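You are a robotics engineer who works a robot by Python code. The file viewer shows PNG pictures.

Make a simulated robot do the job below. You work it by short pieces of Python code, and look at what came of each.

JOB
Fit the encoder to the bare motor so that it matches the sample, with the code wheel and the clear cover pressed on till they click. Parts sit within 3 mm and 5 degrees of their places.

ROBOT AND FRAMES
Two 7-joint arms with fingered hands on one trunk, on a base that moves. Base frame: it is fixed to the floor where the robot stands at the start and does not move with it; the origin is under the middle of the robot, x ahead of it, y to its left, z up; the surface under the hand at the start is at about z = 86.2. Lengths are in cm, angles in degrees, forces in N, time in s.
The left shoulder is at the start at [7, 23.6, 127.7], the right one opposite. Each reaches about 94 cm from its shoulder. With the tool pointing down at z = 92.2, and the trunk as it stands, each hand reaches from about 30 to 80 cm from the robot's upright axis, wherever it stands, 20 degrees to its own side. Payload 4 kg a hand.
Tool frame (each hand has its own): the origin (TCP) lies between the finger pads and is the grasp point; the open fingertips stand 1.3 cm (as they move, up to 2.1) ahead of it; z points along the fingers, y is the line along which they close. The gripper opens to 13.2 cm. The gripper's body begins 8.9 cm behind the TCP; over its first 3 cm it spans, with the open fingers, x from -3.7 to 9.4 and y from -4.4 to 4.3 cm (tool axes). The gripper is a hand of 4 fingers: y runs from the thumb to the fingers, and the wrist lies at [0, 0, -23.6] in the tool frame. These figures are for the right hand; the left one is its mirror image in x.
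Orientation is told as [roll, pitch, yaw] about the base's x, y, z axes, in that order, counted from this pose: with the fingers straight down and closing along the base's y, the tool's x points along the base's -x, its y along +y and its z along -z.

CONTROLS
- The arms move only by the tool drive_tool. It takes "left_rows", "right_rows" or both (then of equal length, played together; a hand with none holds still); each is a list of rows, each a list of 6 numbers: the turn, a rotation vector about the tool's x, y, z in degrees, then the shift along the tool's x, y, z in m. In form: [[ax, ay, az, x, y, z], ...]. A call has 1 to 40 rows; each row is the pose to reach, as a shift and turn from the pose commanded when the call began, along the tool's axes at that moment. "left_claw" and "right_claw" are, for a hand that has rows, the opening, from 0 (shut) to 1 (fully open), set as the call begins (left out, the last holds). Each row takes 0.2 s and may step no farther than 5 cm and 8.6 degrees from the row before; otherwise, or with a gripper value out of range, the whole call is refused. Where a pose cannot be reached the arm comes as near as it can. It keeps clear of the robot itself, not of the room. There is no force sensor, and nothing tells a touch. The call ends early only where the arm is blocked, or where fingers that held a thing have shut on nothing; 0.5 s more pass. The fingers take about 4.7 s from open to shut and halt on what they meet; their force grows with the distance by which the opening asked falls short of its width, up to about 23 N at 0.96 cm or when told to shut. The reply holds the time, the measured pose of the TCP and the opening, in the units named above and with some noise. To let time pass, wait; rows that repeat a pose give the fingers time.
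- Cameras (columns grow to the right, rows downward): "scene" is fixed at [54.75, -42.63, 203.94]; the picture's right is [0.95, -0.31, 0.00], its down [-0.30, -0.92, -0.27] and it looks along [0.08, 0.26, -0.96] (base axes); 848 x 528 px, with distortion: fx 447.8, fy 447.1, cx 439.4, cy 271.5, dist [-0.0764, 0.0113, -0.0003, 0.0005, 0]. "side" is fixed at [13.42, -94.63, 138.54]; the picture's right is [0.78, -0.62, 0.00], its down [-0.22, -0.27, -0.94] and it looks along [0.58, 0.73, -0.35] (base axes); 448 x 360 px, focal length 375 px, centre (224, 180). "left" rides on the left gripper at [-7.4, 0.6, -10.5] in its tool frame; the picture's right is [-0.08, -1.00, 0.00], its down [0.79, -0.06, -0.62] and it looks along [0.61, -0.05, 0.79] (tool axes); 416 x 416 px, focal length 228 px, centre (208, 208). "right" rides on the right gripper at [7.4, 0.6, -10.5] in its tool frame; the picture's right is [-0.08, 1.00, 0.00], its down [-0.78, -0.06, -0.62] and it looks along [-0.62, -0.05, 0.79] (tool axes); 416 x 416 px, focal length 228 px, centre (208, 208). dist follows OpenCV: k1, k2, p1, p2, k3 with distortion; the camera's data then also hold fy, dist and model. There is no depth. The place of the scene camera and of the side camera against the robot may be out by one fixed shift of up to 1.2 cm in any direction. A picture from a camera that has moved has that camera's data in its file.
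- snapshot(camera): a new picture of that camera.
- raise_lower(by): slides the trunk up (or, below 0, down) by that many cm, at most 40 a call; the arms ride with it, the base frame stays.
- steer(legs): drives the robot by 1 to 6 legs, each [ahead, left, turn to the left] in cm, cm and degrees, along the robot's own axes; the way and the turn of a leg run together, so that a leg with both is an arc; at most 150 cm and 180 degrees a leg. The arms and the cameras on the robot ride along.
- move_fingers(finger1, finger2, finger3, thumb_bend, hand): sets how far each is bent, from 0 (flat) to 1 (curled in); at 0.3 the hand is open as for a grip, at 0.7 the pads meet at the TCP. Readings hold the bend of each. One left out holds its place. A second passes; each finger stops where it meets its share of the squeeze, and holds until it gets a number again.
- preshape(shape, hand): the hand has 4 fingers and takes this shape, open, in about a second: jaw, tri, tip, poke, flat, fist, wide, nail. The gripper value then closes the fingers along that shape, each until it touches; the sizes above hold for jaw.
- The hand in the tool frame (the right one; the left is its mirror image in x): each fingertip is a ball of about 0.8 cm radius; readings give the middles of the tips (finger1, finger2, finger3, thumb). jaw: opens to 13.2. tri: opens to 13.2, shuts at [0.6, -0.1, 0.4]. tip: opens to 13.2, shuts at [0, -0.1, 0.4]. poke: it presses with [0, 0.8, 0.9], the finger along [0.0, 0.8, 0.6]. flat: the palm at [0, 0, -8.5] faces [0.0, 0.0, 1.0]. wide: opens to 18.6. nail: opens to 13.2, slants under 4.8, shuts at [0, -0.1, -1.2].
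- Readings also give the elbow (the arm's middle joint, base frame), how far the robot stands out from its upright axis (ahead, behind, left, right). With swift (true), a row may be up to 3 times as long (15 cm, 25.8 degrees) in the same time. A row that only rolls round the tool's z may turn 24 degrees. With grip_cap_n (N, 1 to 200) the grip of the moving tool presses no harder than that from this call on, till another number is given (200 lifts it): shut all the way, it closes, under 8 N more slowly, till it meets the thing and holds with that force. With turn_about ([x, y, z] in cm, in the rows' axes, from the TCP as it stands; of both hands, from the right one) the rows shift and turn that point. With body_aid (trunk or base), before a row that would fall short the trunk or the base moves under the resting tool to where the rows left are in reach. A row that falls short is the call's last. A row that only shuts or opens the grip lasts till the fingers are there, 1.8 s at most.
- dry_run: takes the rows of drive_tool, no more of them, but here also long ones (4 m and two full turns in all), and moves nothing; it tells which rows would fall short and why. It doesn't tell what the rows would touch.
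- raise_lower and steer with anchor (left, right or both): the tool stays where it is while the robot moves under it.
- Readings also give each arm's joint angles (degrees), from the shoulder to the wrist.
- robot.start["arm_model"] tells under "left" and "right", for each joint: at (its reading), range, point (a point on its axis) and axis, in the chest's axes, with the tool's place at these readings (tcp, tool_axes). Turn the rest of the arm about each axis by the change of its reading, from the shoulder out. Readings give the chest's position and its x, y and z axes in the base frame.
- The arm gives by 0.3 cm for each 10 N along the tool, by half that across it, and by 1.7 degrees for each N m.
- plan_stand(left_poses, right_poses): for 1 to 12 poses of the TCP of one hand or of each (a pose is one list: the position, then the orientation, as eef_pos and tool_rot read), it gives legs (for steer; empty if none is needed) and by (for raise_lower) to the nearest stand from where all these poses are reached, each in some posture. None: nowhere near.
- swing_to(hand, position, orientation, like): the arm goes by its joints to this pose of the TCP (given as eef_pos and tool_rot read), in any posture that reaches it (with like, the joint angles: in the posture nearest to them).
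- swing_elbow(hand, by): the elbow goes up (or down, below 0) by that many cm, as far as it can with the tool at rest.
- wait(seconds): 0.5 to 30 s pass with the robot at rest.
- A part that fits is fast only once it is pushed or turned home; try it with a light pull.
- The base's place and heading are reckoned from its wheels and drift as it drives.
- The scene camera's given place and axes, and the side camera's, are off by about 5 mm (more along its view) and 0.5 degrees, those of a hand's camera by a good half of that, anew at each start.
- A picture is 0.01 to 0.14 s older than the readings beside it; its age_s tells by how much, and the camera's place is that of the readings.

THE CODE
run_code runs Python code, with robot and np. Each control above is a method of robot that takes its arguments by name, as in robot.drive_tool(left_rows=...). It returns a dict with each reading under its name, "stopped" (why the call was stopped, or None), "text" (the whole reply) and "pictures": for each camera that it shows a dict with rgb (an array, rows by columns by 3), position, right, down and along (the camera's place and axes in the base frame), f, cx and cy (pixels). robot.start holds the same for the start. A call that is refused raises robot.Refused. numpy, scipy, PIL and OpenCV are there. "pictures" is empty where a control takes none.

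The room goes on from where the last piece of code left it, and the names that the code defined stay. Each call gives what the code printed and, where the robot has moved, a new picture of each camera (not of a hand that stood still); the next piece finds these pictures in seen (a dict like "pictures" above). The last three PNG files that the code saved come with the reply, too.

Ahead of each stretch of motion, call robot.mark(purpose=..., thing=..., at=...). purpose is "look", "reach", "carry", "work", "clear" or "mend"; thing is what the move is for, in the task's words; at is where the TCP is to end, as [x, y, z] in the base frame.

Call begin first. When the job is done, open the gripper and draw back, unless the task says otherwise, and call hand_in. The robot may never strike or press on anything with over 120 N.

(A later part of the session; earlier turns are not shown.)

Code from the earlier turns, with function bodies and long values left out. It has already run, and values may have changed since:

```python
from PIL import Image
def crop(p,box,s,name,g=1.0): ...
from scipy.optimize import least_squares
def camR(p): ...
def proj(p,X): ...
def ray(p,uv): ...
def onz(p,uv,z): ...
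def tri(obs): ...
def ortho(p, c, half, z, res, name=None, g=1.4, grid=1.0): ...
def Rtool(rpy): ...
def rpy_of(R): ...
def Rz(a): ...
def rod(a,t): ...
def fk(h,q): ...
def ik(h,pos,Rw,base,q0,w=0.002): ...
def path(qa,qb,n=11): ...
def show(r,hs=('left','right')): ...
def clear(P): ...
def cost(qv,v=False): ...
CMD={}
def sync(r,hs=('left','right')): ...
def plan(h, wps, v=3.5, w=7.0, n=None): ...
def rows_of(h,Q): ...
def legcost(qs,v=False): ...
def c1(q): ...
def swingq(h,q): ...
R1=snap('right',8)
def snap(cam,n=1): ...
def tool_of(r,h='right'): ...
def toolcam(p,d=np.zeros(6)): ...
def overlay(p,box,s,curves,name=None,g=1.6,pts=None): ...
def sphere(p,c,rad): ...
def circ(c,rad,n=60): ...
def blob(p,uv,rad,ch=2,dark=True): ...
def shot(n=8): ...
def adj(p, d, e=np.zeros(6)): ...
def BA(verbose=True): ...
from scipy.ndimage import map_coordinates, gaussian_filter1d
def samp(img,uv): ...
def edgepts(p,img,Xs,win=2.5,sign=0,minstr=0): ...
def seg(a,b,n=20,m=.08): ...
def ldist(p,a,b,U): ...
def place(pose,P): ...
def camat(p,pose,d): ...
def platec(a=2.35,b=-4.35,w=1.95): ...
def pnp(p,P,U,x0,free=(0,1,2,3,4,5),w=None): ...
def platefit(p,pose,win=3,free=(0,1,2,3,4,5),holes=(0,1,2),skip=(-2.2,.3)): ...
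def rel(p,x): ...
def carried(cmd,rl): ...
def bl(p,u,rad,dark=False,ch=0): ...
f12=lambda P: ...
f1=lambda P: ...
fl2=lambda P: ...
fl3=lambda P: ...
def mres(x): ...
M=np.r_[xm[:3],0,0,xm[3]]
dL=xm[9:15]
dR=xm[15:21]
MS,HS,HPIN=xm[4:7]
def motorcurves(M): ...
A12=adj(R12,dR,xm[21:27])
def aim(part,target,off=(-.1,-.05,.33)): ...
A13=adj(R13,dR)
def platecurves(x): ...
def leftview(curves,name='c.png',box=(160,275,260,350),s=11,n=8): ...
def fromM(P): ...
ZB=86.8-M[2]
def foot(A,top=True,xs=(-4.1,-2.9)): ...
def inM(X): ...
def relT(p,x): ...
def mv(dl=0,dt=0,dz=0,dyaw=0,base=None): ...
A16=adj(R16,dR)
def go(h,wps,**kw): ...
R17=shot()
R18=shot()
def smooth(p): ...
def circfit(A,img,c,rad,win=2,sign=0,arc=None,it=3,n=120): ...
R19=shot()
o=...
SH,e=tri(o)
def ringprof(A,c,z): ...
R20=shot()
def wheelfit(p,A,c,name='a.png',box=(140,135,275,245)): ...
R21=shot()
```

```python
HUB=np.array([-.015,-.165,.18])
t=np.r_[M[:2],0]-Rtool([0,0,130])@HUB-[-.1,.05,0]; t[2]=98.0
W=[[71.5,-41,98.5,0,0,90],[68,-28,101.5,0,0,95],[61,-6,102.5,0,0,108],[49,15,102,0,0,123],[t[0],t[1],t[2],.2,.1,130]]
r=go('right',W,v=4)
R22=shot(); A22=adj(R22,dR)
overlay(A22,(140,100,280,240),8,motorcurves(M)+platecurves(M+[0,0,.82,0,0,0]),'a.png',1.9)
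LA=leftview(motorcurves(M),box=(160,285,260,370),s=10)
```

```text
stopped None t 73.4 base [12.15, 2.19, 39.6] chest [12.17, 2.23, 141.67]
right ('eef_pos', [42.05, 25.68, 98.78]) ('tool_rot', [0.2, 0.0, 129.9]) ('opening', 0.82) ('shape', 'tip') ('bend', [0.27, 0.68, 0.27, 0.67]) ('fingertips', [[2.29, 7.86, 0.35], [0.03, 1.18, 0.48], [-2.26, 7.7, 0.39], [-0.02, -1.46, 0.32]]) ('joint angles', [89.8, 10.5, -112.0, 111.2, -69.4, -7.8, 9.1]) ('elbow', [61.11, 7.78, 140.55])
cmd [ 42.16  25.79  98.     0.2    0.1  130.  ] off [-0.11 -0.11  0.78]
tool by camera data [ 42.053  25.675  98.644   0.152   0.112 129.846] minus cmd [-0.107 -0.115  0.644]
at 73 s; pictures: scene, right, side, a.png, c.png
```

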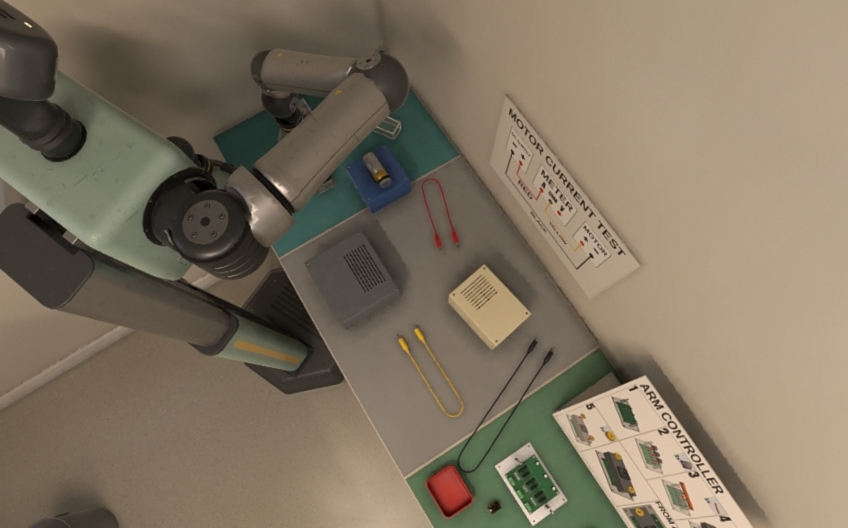

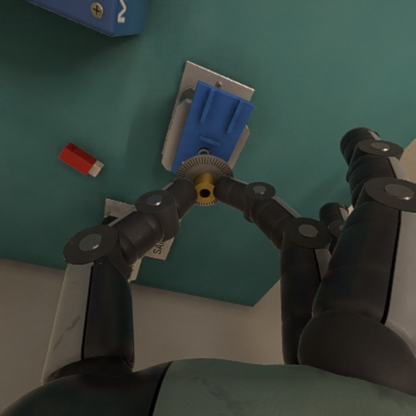

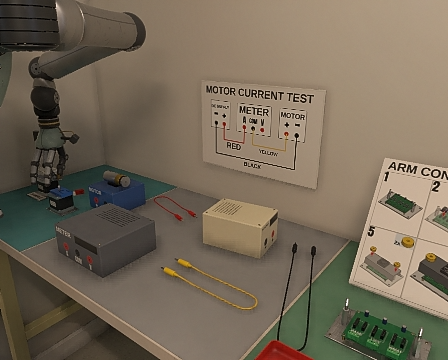

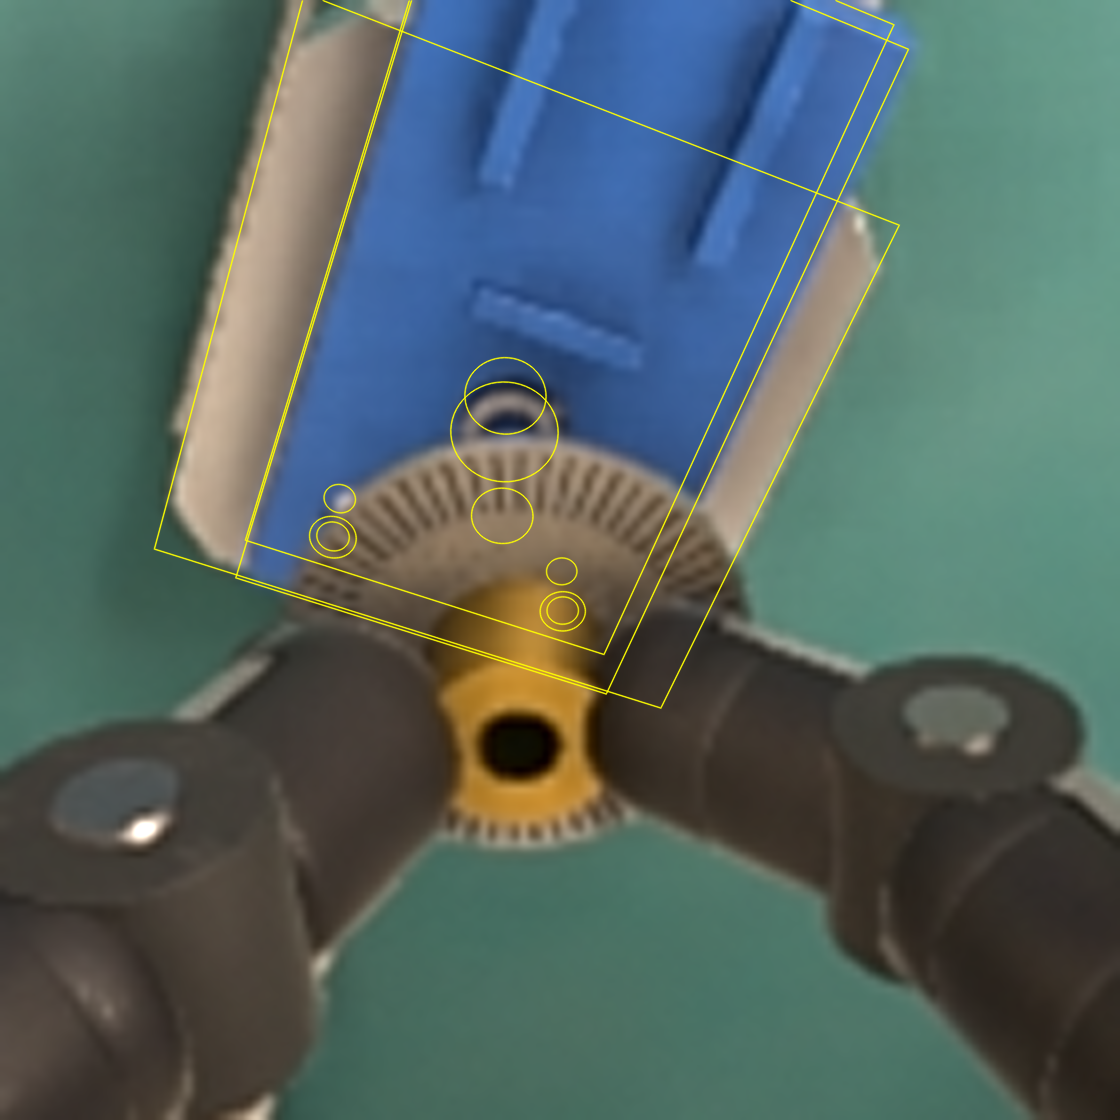

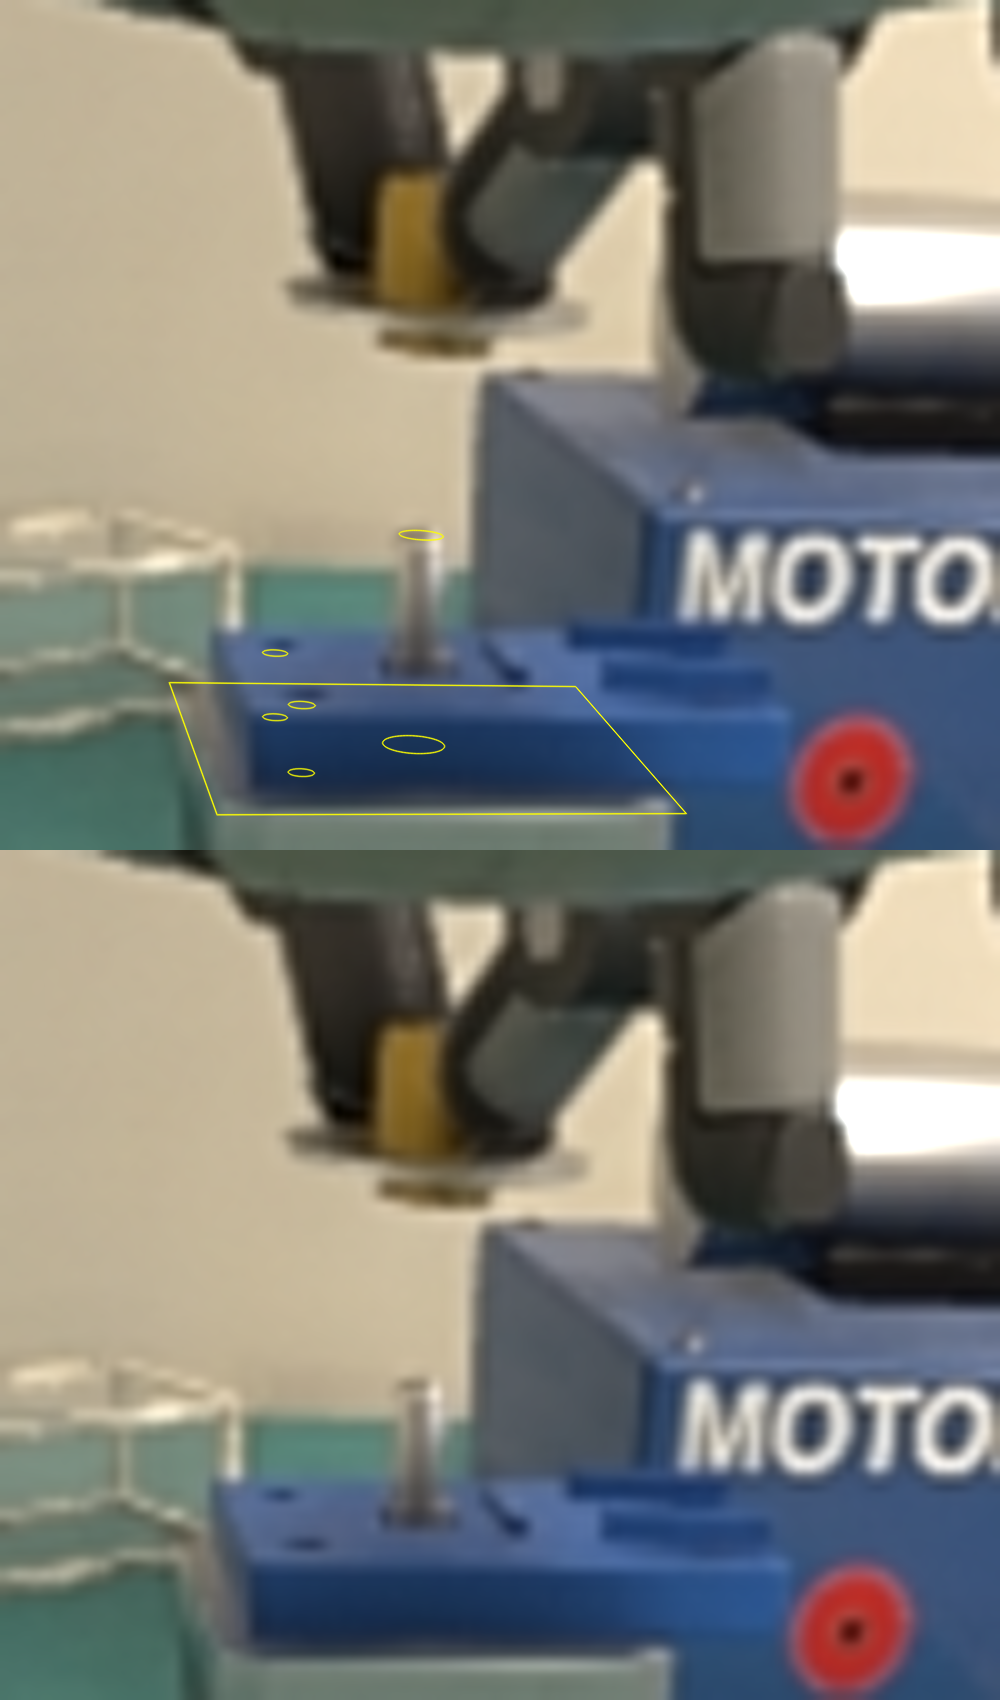

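```python
fr=lambda P:np.array([140,100])+np.array(P,float)/8
fl=lambda P:np.array([260,370])-np.array(P,float)/10
sh,e=tri([(A22,fr((510,435))),(LA,fl((418,660)))]); print('shoulder',inM(sh),e)
ht,e=tri([(A22,fr((519,745))),(LA,fl((441,178)))]); print('hub top',inM(ht),e)
print(foot(A22,False))
# register the right view on the motor: top face edges and the foot
def register(A,show_=None,edges=None):
    G=A['F'][...,0]
    E=edges or [([-2.2,-MS,0],[2.1,-MS,0],-1),([-2.2,MS,0],[0.,MS,0],1),([-4.6,-2.8,ZB],[-4.6,2.8,ZB],1),([-4.4,-3.16,ZB],[-3.,-3.16,ZB],-1),([-4.4,3.16,ZB],[-3.7,3.16,ZB],1)]
    Us=[edgepts(A,G,fromM(seg(a,b,30)),3.5,sg,4) for a,b,sg in E]
    def f(x):
        q=dict(A); q['position']=A['position']+x
        return np.concatenate([ldist(q,*fromM([a,b]),U)/.3/np.sqrt(max(len(U),1)/2) for (a,b,sg),U in zip(E,Us)]+[x/.1])
    s=least_squares(f,np.zeros(3),loss='soft_l1'); q=dict(A); q['position']=A['position']+s.x
    print('register',s.x,[np.median(ldist(q,*fromM([a,b]),U)).round(2) for (a,b,sg),U in zip(E,Us)]); return q
B16=register(A16); print('shaft top in R16',inM(onz(B16,(140+519/7.5,80+899/7.5),M[2]+HS)),'shoulder',inM(onz(B16,(140+519/7.5,80+818/7.5),M[2]+1.07)))
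B22=register(A22); print('shoulder in R22',inM(onz(B22,fr((510,435)),M[2]+1.07)))
F=B22['F']; zt=ht[2]
d,U1=circfit(B22,F[...,0],[ht[0],ht[1],zt-1.25],1.8,3,arc=[(115,180),(0,22)])
b,U3=circfit(B22,F[...,0],onz(B22,fr((519,745)),zt),.3,2)
print('disc',inM(d[:3]),d[3:],'bore',inM(b[:3]),b[3:])
overlay(B22,(140,100,280,240),8,[circ(d[:3],d[3]),fromM(circ([0,0,1.07],.43))],'a.png',1.9,np.vstack([U1,U3]))
c=ht
Image.fromarray(overlay(LA,(195,295,240,360),16,[circ(c,.68),circ(c-[0,0,1.25],1.8),circ(c-[0,0,1.75],.68),fromM(circ([0,0,HS],.25)),fromM(circ([0,0,1.07],.43))],None,1.5)[::-1,::-1]).save('c.png')
```

```text
shoulder [-0.049  0.018  1.027] [array([-0.28,  0.43]), array([-0.274, -0.138])]
hub top [-0.109  0.108  6.2  ] [array([-0.502,  0.917]), array([-0.446, -0.35 ])]
{'screw': array([-3.818, -0.038]), 'L': np.float64(-3.144), 'R': np.float64(3.141), 'end': (np.float64(-4.623), np.float64(0.05))}
register [-0.178 -0.045 -0.012] [np.float64(0.01), np.float64(0.15), np.float64(0.0), np.float64(0.07), np.float64(-0.16)]
shaft top in R16 [-0.03   0.007  2.494] shoulder [-0.022  0.01   1.07 ]
register [-0.046  0.027 -0.131] [np.float64(0.99), np.float64(-0.17), np.float64(-0.0), np.float64(-0.71), np.float64(0.11)]
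shoulder in R22 [-0.13   0.036  1.07 ]
disc [-0.144  0.143  4.95 ] [1.834 0.011] bore [-0.211  0.128  6.2  ] [0.294 0.003]
at 73 s; pictures: a.png, c.png
```

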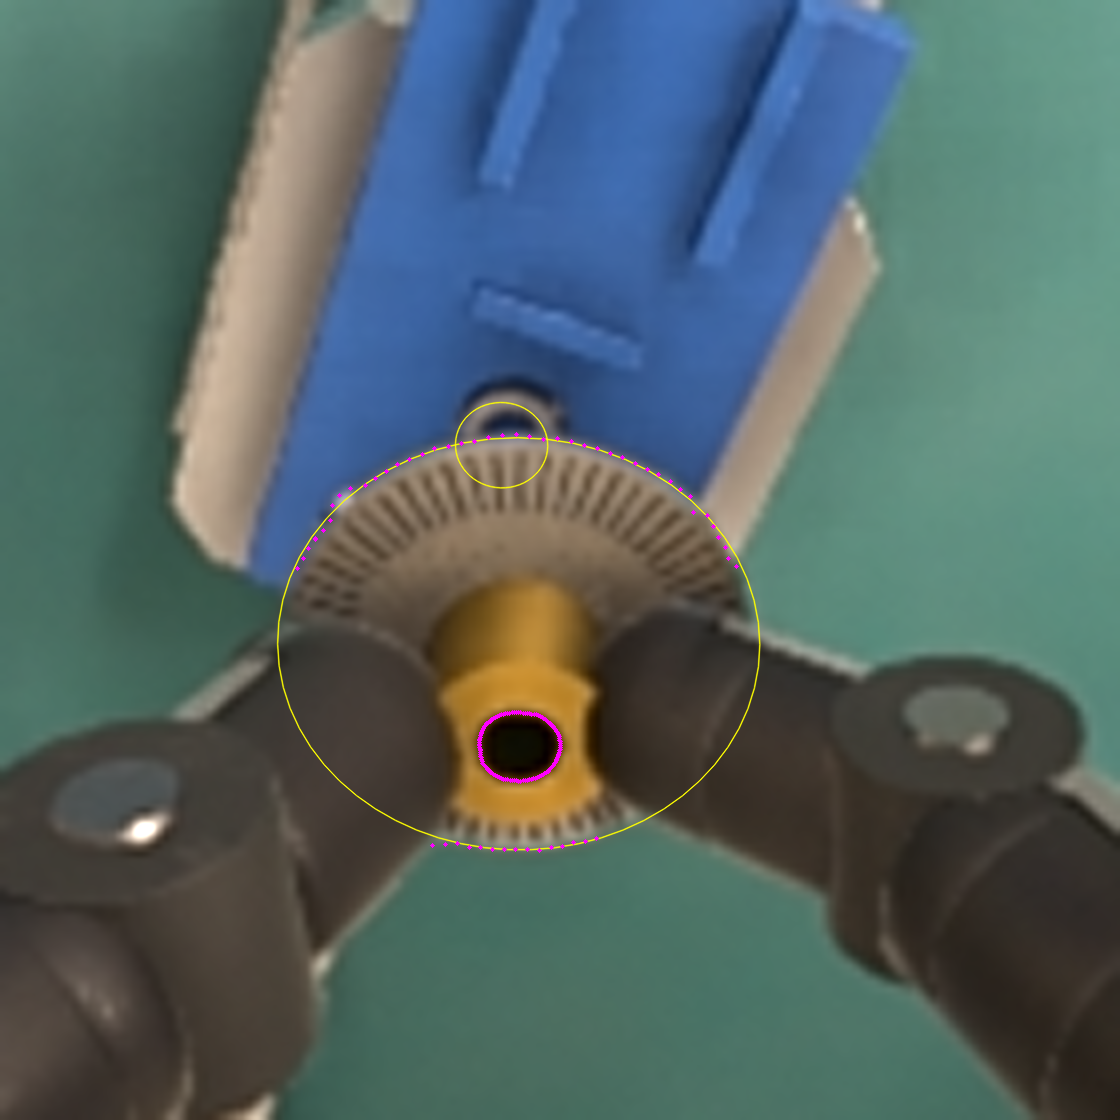

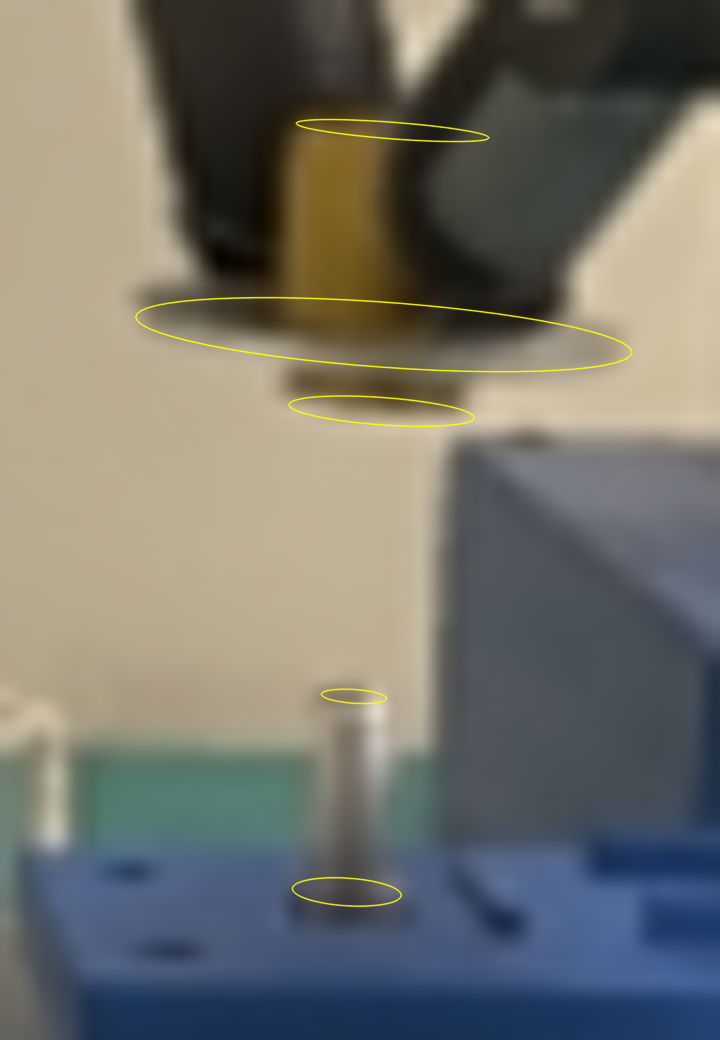

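```python
r=go('right',[mv(.06,-.09,-1.75)],v=.8)
R23=shot(); A23=adj(R23,dR)
def patch(A,xr,yr,z,res=30,ch=None):
    X,Y=np.meshgrid(np.arange(xr[0],xr[1],1/res),np.arange(yr[0],yr[1],1/res),indexing='ij')
    return np.stack([X,Y,z+0*X],-1).reshape(-1,3),X.shape
def track(Aref,A,regs):
    # shift of camera A that makes the given motor-frame patches agree with the reference view
    from scipy.ndimage import gaussian_filter
    Ps=[patch(A,*g) for g in regs]
    def feat(q):
        out=[]
        for P,shp in Ps:
            uv=proj(q,fromM(P))
            for ch in(0,2):
                a=np.log(samp(q['F'][...,ch],uv)+8).reshape(shp); out.append((gaussian_filter(a,2)-gaussian_filter(a,7)).ravel())
        return np.concatenate(out)
    ref=feat(Aref)
    def cam(x): q=dict(A); q['position']=A['position']+x; return q
    s=least_squares(lambda x:feat(cam(x-1))-ref,np.ones(3),diff_step=.01,loss='soft_l1',f_scale=.03); print('track',s.x-1); return cam(s.x-1)
REG=[((-4.7,-2.0),(-2.3,2.3),.82),((-4.9,-3.9),(-3.5,1.5),ZB)]
B23=track(B22,A23,REG); print('camera moved',(B23['position']-B22['position'])@Rz(M[5]))
b,U3=circfit(B23,B23['F'][...,0],onz(B23,fr((519,745)),M[2]+4.55),.3,2); print(proj(B23,b[:3]),fr((519,745)))
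overlay(B23,(140,80,280,220),8,[fromM(circ([0,0,1.07],.43))],'a.png',1.9)
def lview(name='c.png',curves=(),box=(190,295,245,350),s=18):
    p=adj(snap('left',10),dL); Image.fromarray(overlay(p,box,s,curves,None,1.6)[::-1,::-1]).save(name); return p
LB=lview()
```

```text
stopped None t 74.6 base [12.15, 2.18, 39.6] chest [12.18, 2.24, 141.62]
right ('eef_pos', [42.19, 25.97, 96.8]) ('tool_rot', [0.3, 0.1, 130.0]) ('opening', 0.82) ('shape', 'tip') ('bend', [0.27, 0.68, 0.27, 0.67]) ('fingertips', [[2.29, 7.86, 0.35], [0.03, 1.18, 0.48], [-2.26, 7.7, 0.39], [-0.02, -1.46, 0.32]]) ('joint angles', [87.9, 9.9, -113.3, 108.9, -68.1, -9.3, 7.4]) ('elbow', [61.04, 8.37, 138.97])
cmd [ 42.231  25.871  96.25    0.2     0.1   130.   ] off [-0.041  0.099  0.55 ]
tool by camera data [ 42.267  26.008  96.817   0.271   0.083 129.807] minus cmd [0.035 0.137 0.567]
track [-0.149 -0.086 -0.174]
camera moved [ 0.188 -0.18  -1.873]
[204.94  193.381] [204.875 193.125]
at 75 s; pictures: scene, right, side, a.png, c.png
```

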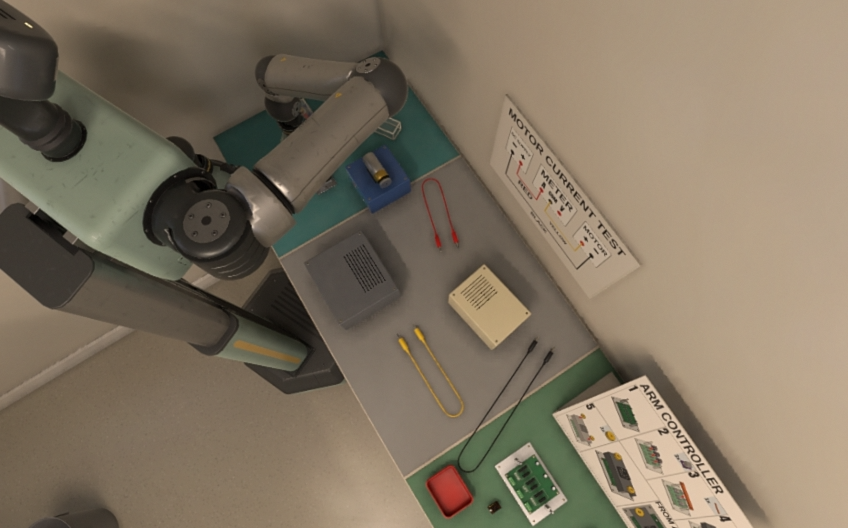

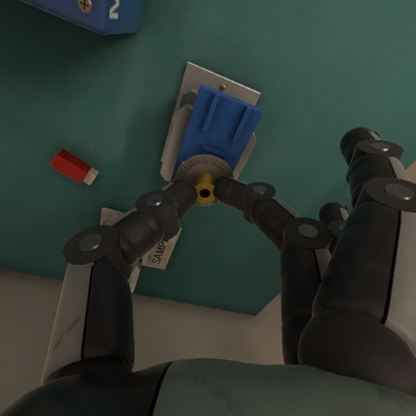

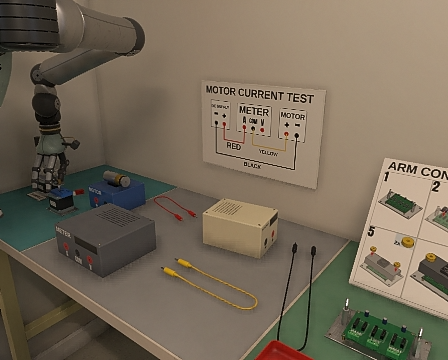

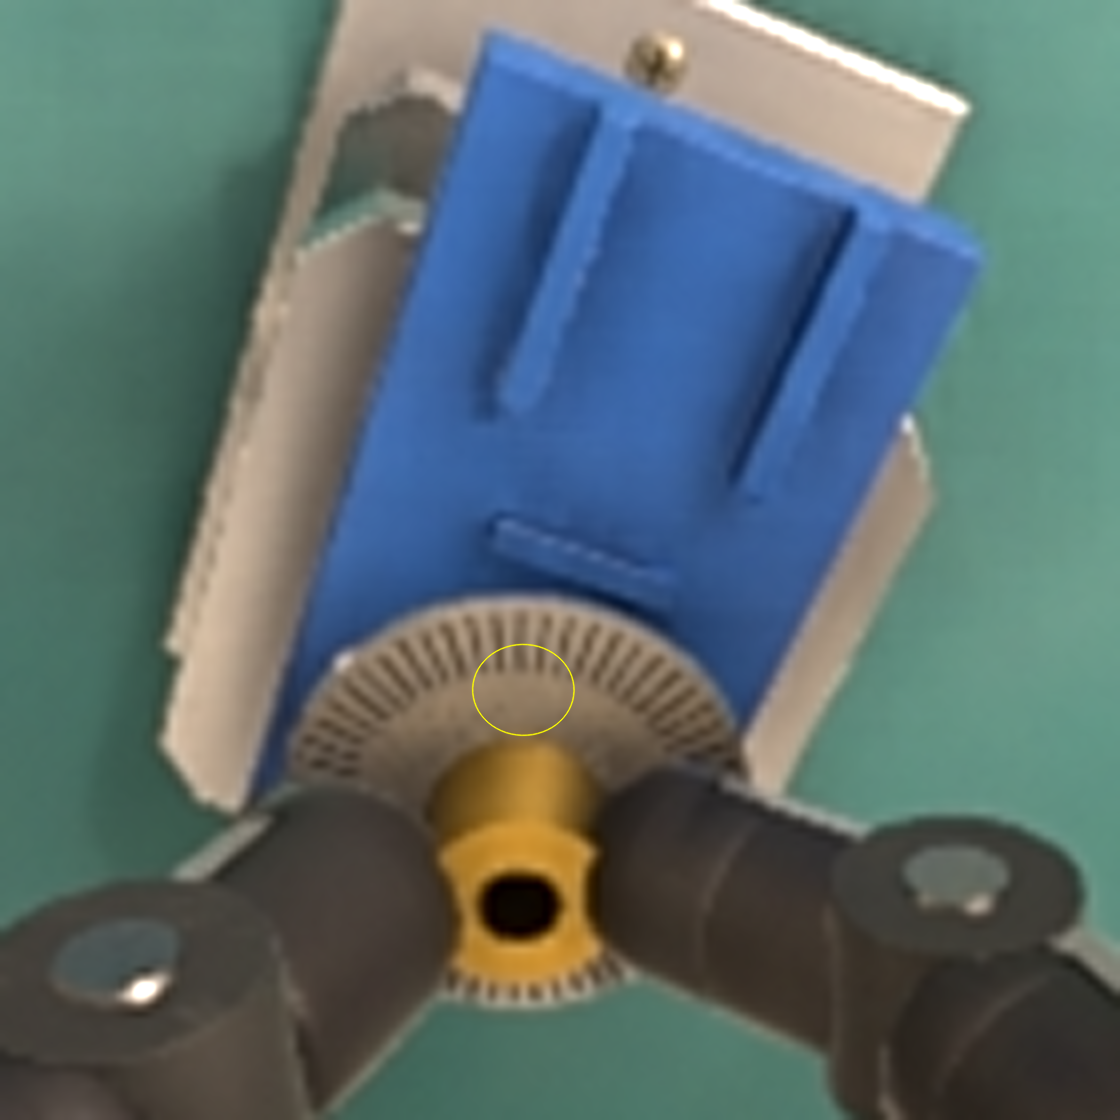

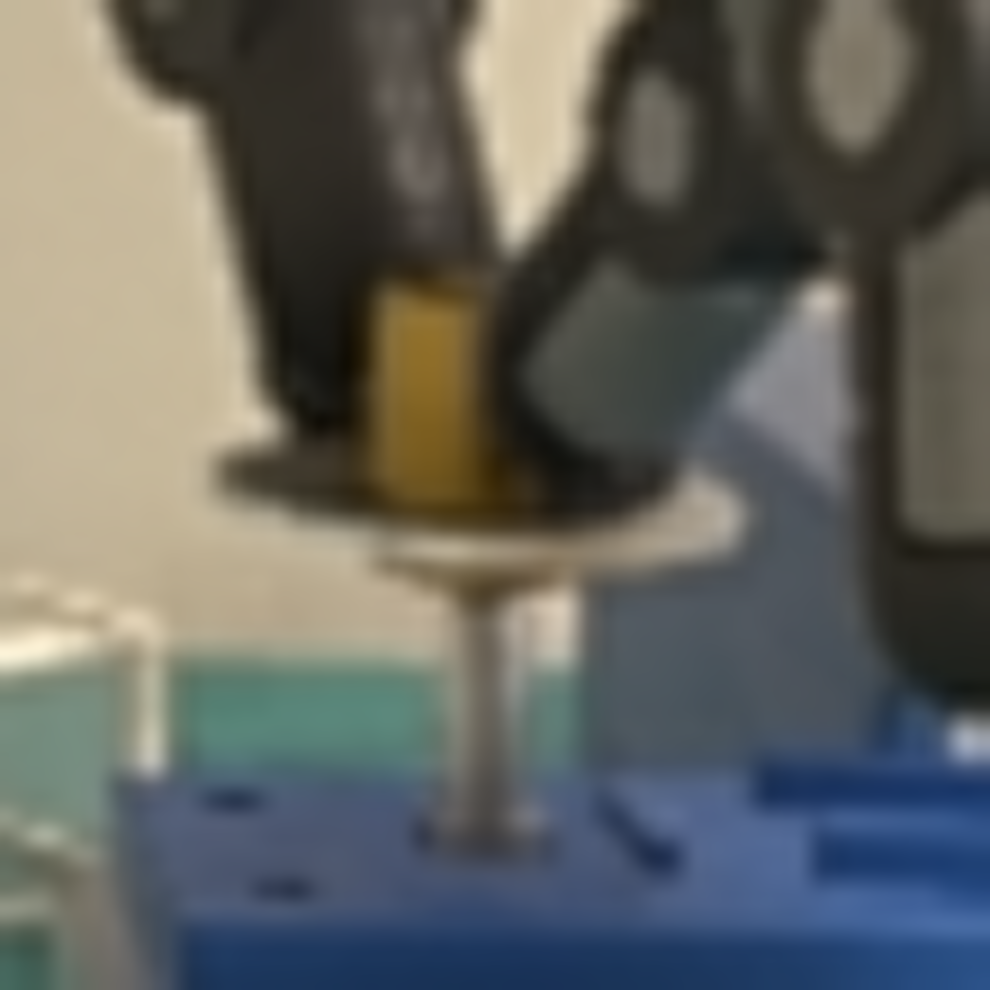

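```python
r=go('right',[mv(-.085,.095,-.05)],quiet=True)
R24=shot(); B24=track(B22,adj(R24,dR),REG); print('camera moved',(B24['position']-B22['position'])@Rz(M[5]))
LB=lview()
```

```text
cmd [ 42.161  25.764  96.2     0.2     0.1   130.   ] off [-0.131  0.116  0.59 ]
tool by camera data [ 42.191  25.891  96.848   0.086   0.082 129.923] minus cmd [0.029 0.127 0.648]
track [-0.201 -0.056 -0.267]
camera moved [ 0.127 -0.017 -1.936]
at 75 s; pictures: scene, side, c.png
```

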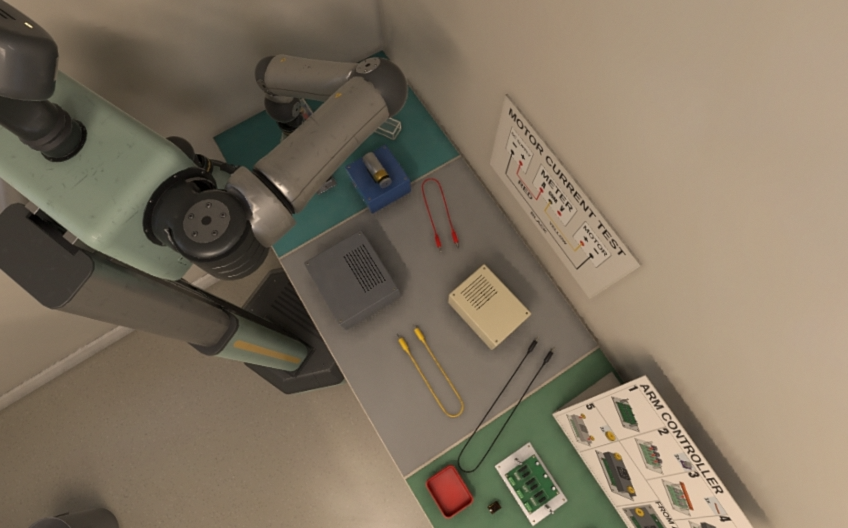

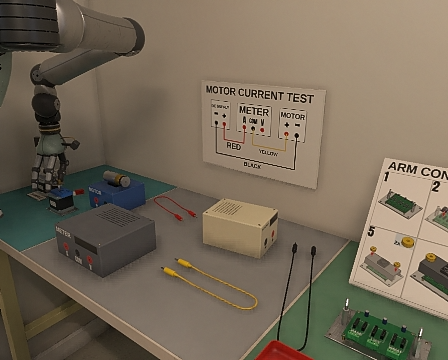

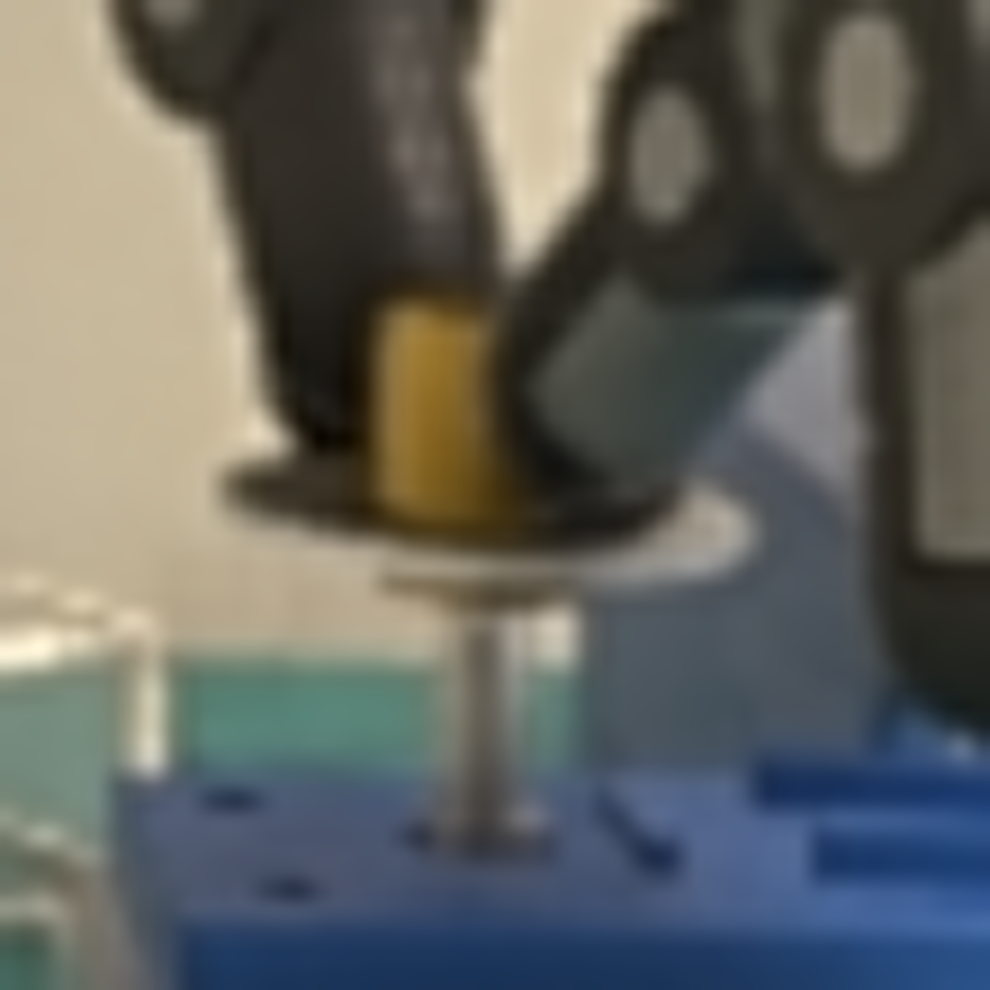

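```python
hc=camR(B22)@(fromM([-.058,.094,4.55])-B22['position'])
for Bq in(B22,B23,B24): print(inM(Bq['position']+camR(Bq).T@hc))
# the same from the view R16, where the shaft itself was seen
for p,zt in((R22,6.3),(R24,4.38)):
    Bq=track(B16,adj(p,dR),REG[:1]); F=Bq['F']
    c=onz(Bq,fr((519,745)),M[2]+zt)
    d,U1=circfit(Bq,F[...,0],c-[0,0,1.25],1.8,3,arc=[(125,180),(0,22)]); b,U3=circfit(Bq,F[...,0],c,.3,2)
    print('disc',inM(d[:3]),d[3:],'bore',inM(b[:3]),'m',inM(d[:3])@[-.42,.906,0],inM(b[:3])@[-.42,.906,0])
```

```text
[-0.058  0.094  4.55 ]
[ 0.126 -0.065  2.679]
[0.078 0.076 2.618]
track [ 0.277 -0.267  0.435]
disc [-0.236  0.     5.05 ] [1.908 0.009] bore [-0.272 -0.     6.3  ] m 0.09948908948064247 0.11413192126718803
track [ 0.16  -0.358  0.373]
disc [-0.083 -0.051  3.13 ] [1.924 0.004] bore [-0.116 -0.04   4.38 ] m -0.010943272908526383 0.012736548485310042
at 75 s; pictures: none, as the robot has not moved
```

```python
r=go('right',[mv(-.045,-.04,-.1),mv(-.045,-.04,-.7)],v=.25)
R25=shot(); B25=track(B22,adj(R25,dR),REG); print(inM(B25['position']+camR(B25).T@hc))
crop(R25,(140,80,280,220),8,'a.png',1.9)
LB=lview()
```

```text
stopped None t 76.3 base [12.15, 2.18, 39.6] chest [12.17, 2.24, 141.62]
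right ('eef_pos', [42.2, 25.69, 96.01]) ('tool_rot', [0.2, 0.0, 130.0]) ('opening', 0.81) ('shape', 'tip') ('bend', [0.27, 0.68, 0.27, 0.67]) ('fingertips', [[2.29, 7.86, 0.35], [0.03, 1.18, 0.48], [-2.26, 7.7, 0.39], [-0.02, -1.46, 0.32]]) ('joint angles', [87.1, 9.9, -114.0, 108.4, -67.5, -10.2, 6.9]) ('elbow', [61.14, 7.81, 138.76])
cmd [ 42.212  25.731  95.5     0.2     0.1   130.   ] off [-0.012 -0.041  0.51 ]
tool by camera data [ 42.216  25.763  95.97    0.208   0.138 129.863] minus cmd [0.005 0.032 0.47 ]
track [-0.146  0.018 -0.129]
[0.001 0.014 1.877]
at 76 s; pictures: scene, right, side, a.png, c.png
```

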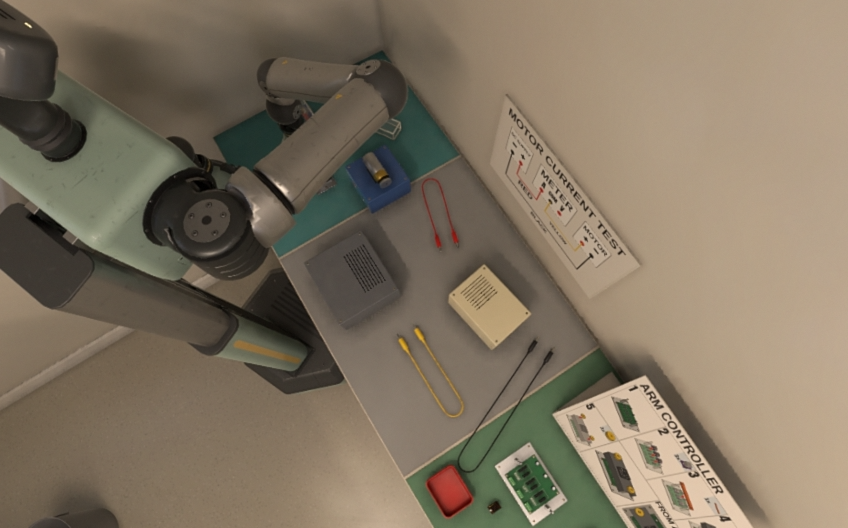

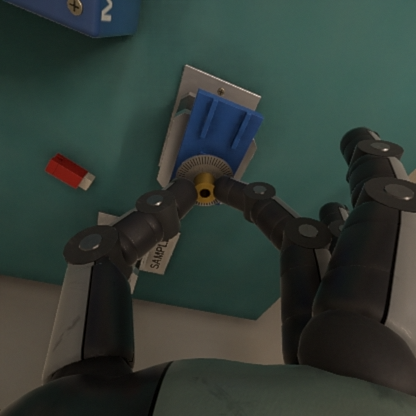

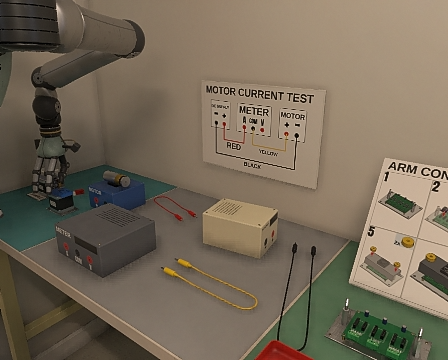

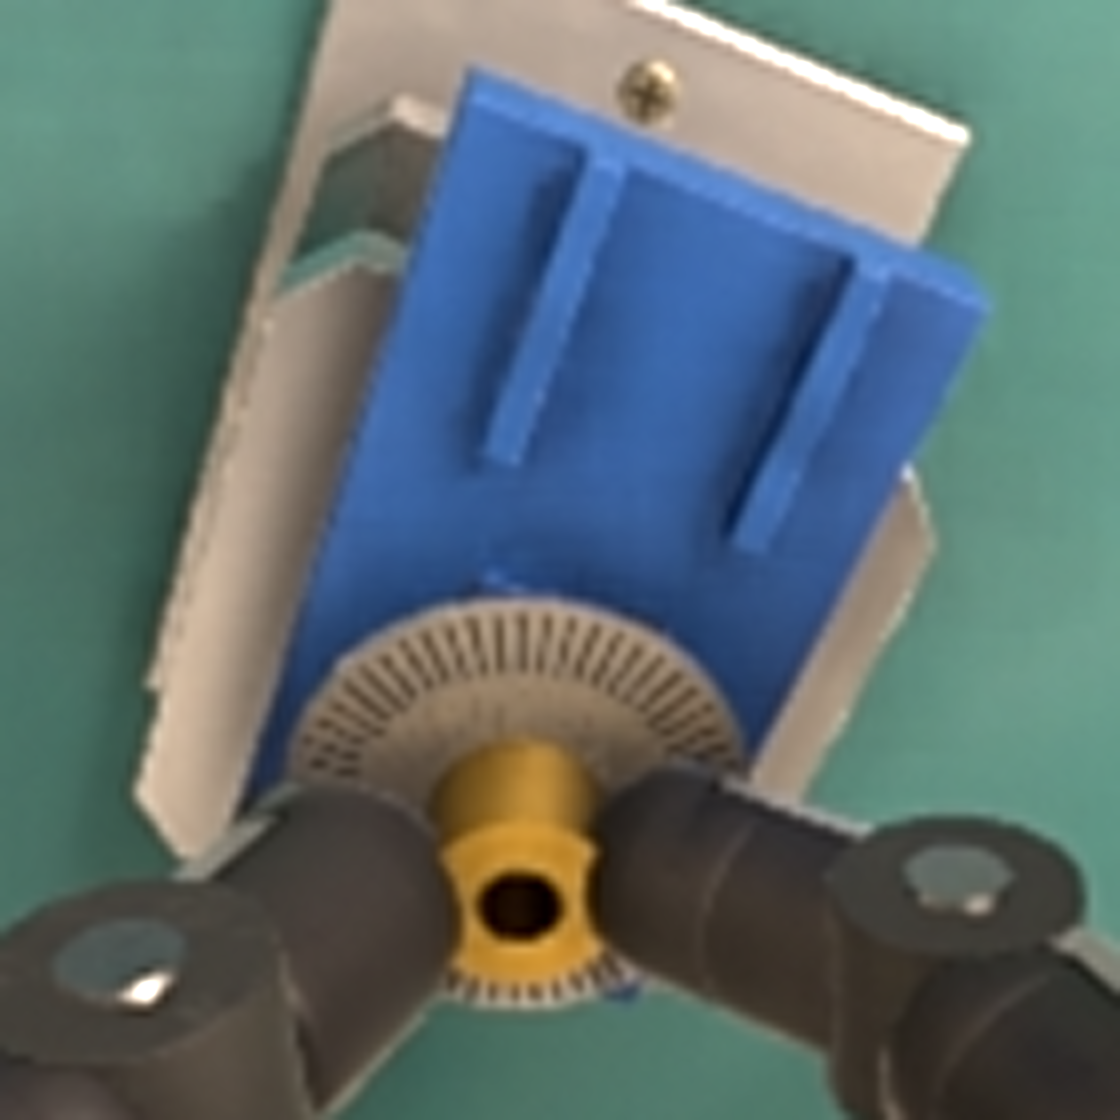

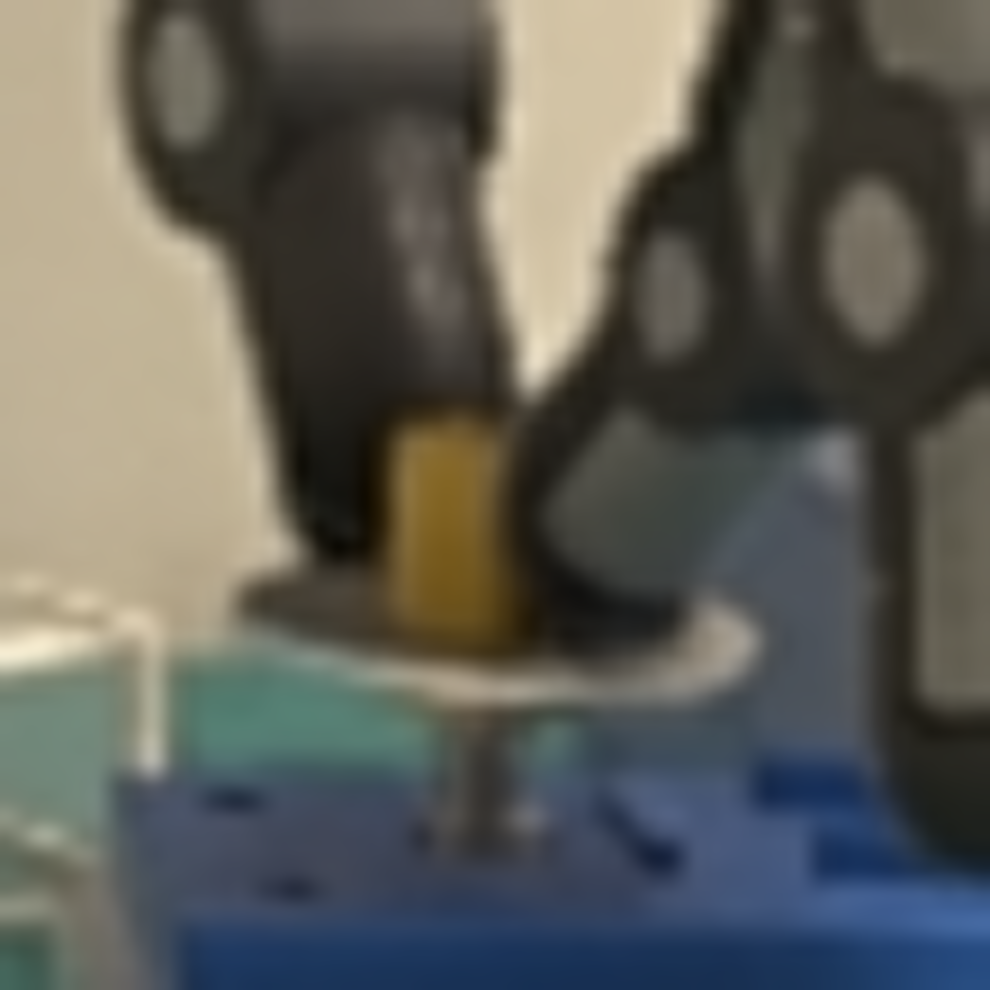

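```python
W0=CMD['right'].copy()
robot.mark(purpose='work',thing='code wheel',at=[42.2,25.75,95.0])
def wstate():
    p=shot(); Bq=track(B22,adj(p,dR),REG); h=inM(Bq['position']+camR(Bq).T@hc)
    u=blob(Bq,fr((519,745)),7,0); print('hand says hub bottom',h,'asked',1.877+CMD['right'][2]-W0[2],'bore px',u)
    crop(p,(140,110,280,230),8,'a.png',1.9); return p,Bq
r=go('right',[mv(0,0,-1.2)],v=.25,claw=0,grip_cap_n=20,hold=1)
R26,B26=wstate(); LC=lview()
```

```text
stopped None t 78.0 base [12.15, 2.18, 39.6] chest [12.27, 2.2, 141.72]
right ('eef_pos', [42.2, 25.84, 95.21]) ('tool_rot', [0.2, 0.0, 130.0]) ('opening', 0.89) ('shape', 'tip') ('bend', [0.27, 0.69, 0.26, 0.67]) ('fingertips', [[2.27, 7.88, 0.33], [0.03, 1.18, 0.48], [-2.34, 7.79, 0.43], [-0.05, -1.32, 0.38]]) ('joint angles', [86.1, 9.6, -114.5, 107.2, -66.9, -10.8, 6.0]) ('elbow', [61.02, 7.96, 137.89])
cmd [ 42.212  25.731  94.3     0.2     0.1   130.   ] off [-0.012  0.109  0.91 ]
tool by camera data [ 42.202  25.935  95.322   0.24    0.124 129.943] minus cmd [-0.01   0.204  1.022]
track [-0.127 -0.113 -0.279]
hand says hub bottom [0.04  0.001 1.079] asked 0.6769999999999925 bore px [203.743 194.594]
at 78 s; pictures: scene, right, side, a.png, c.png
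```

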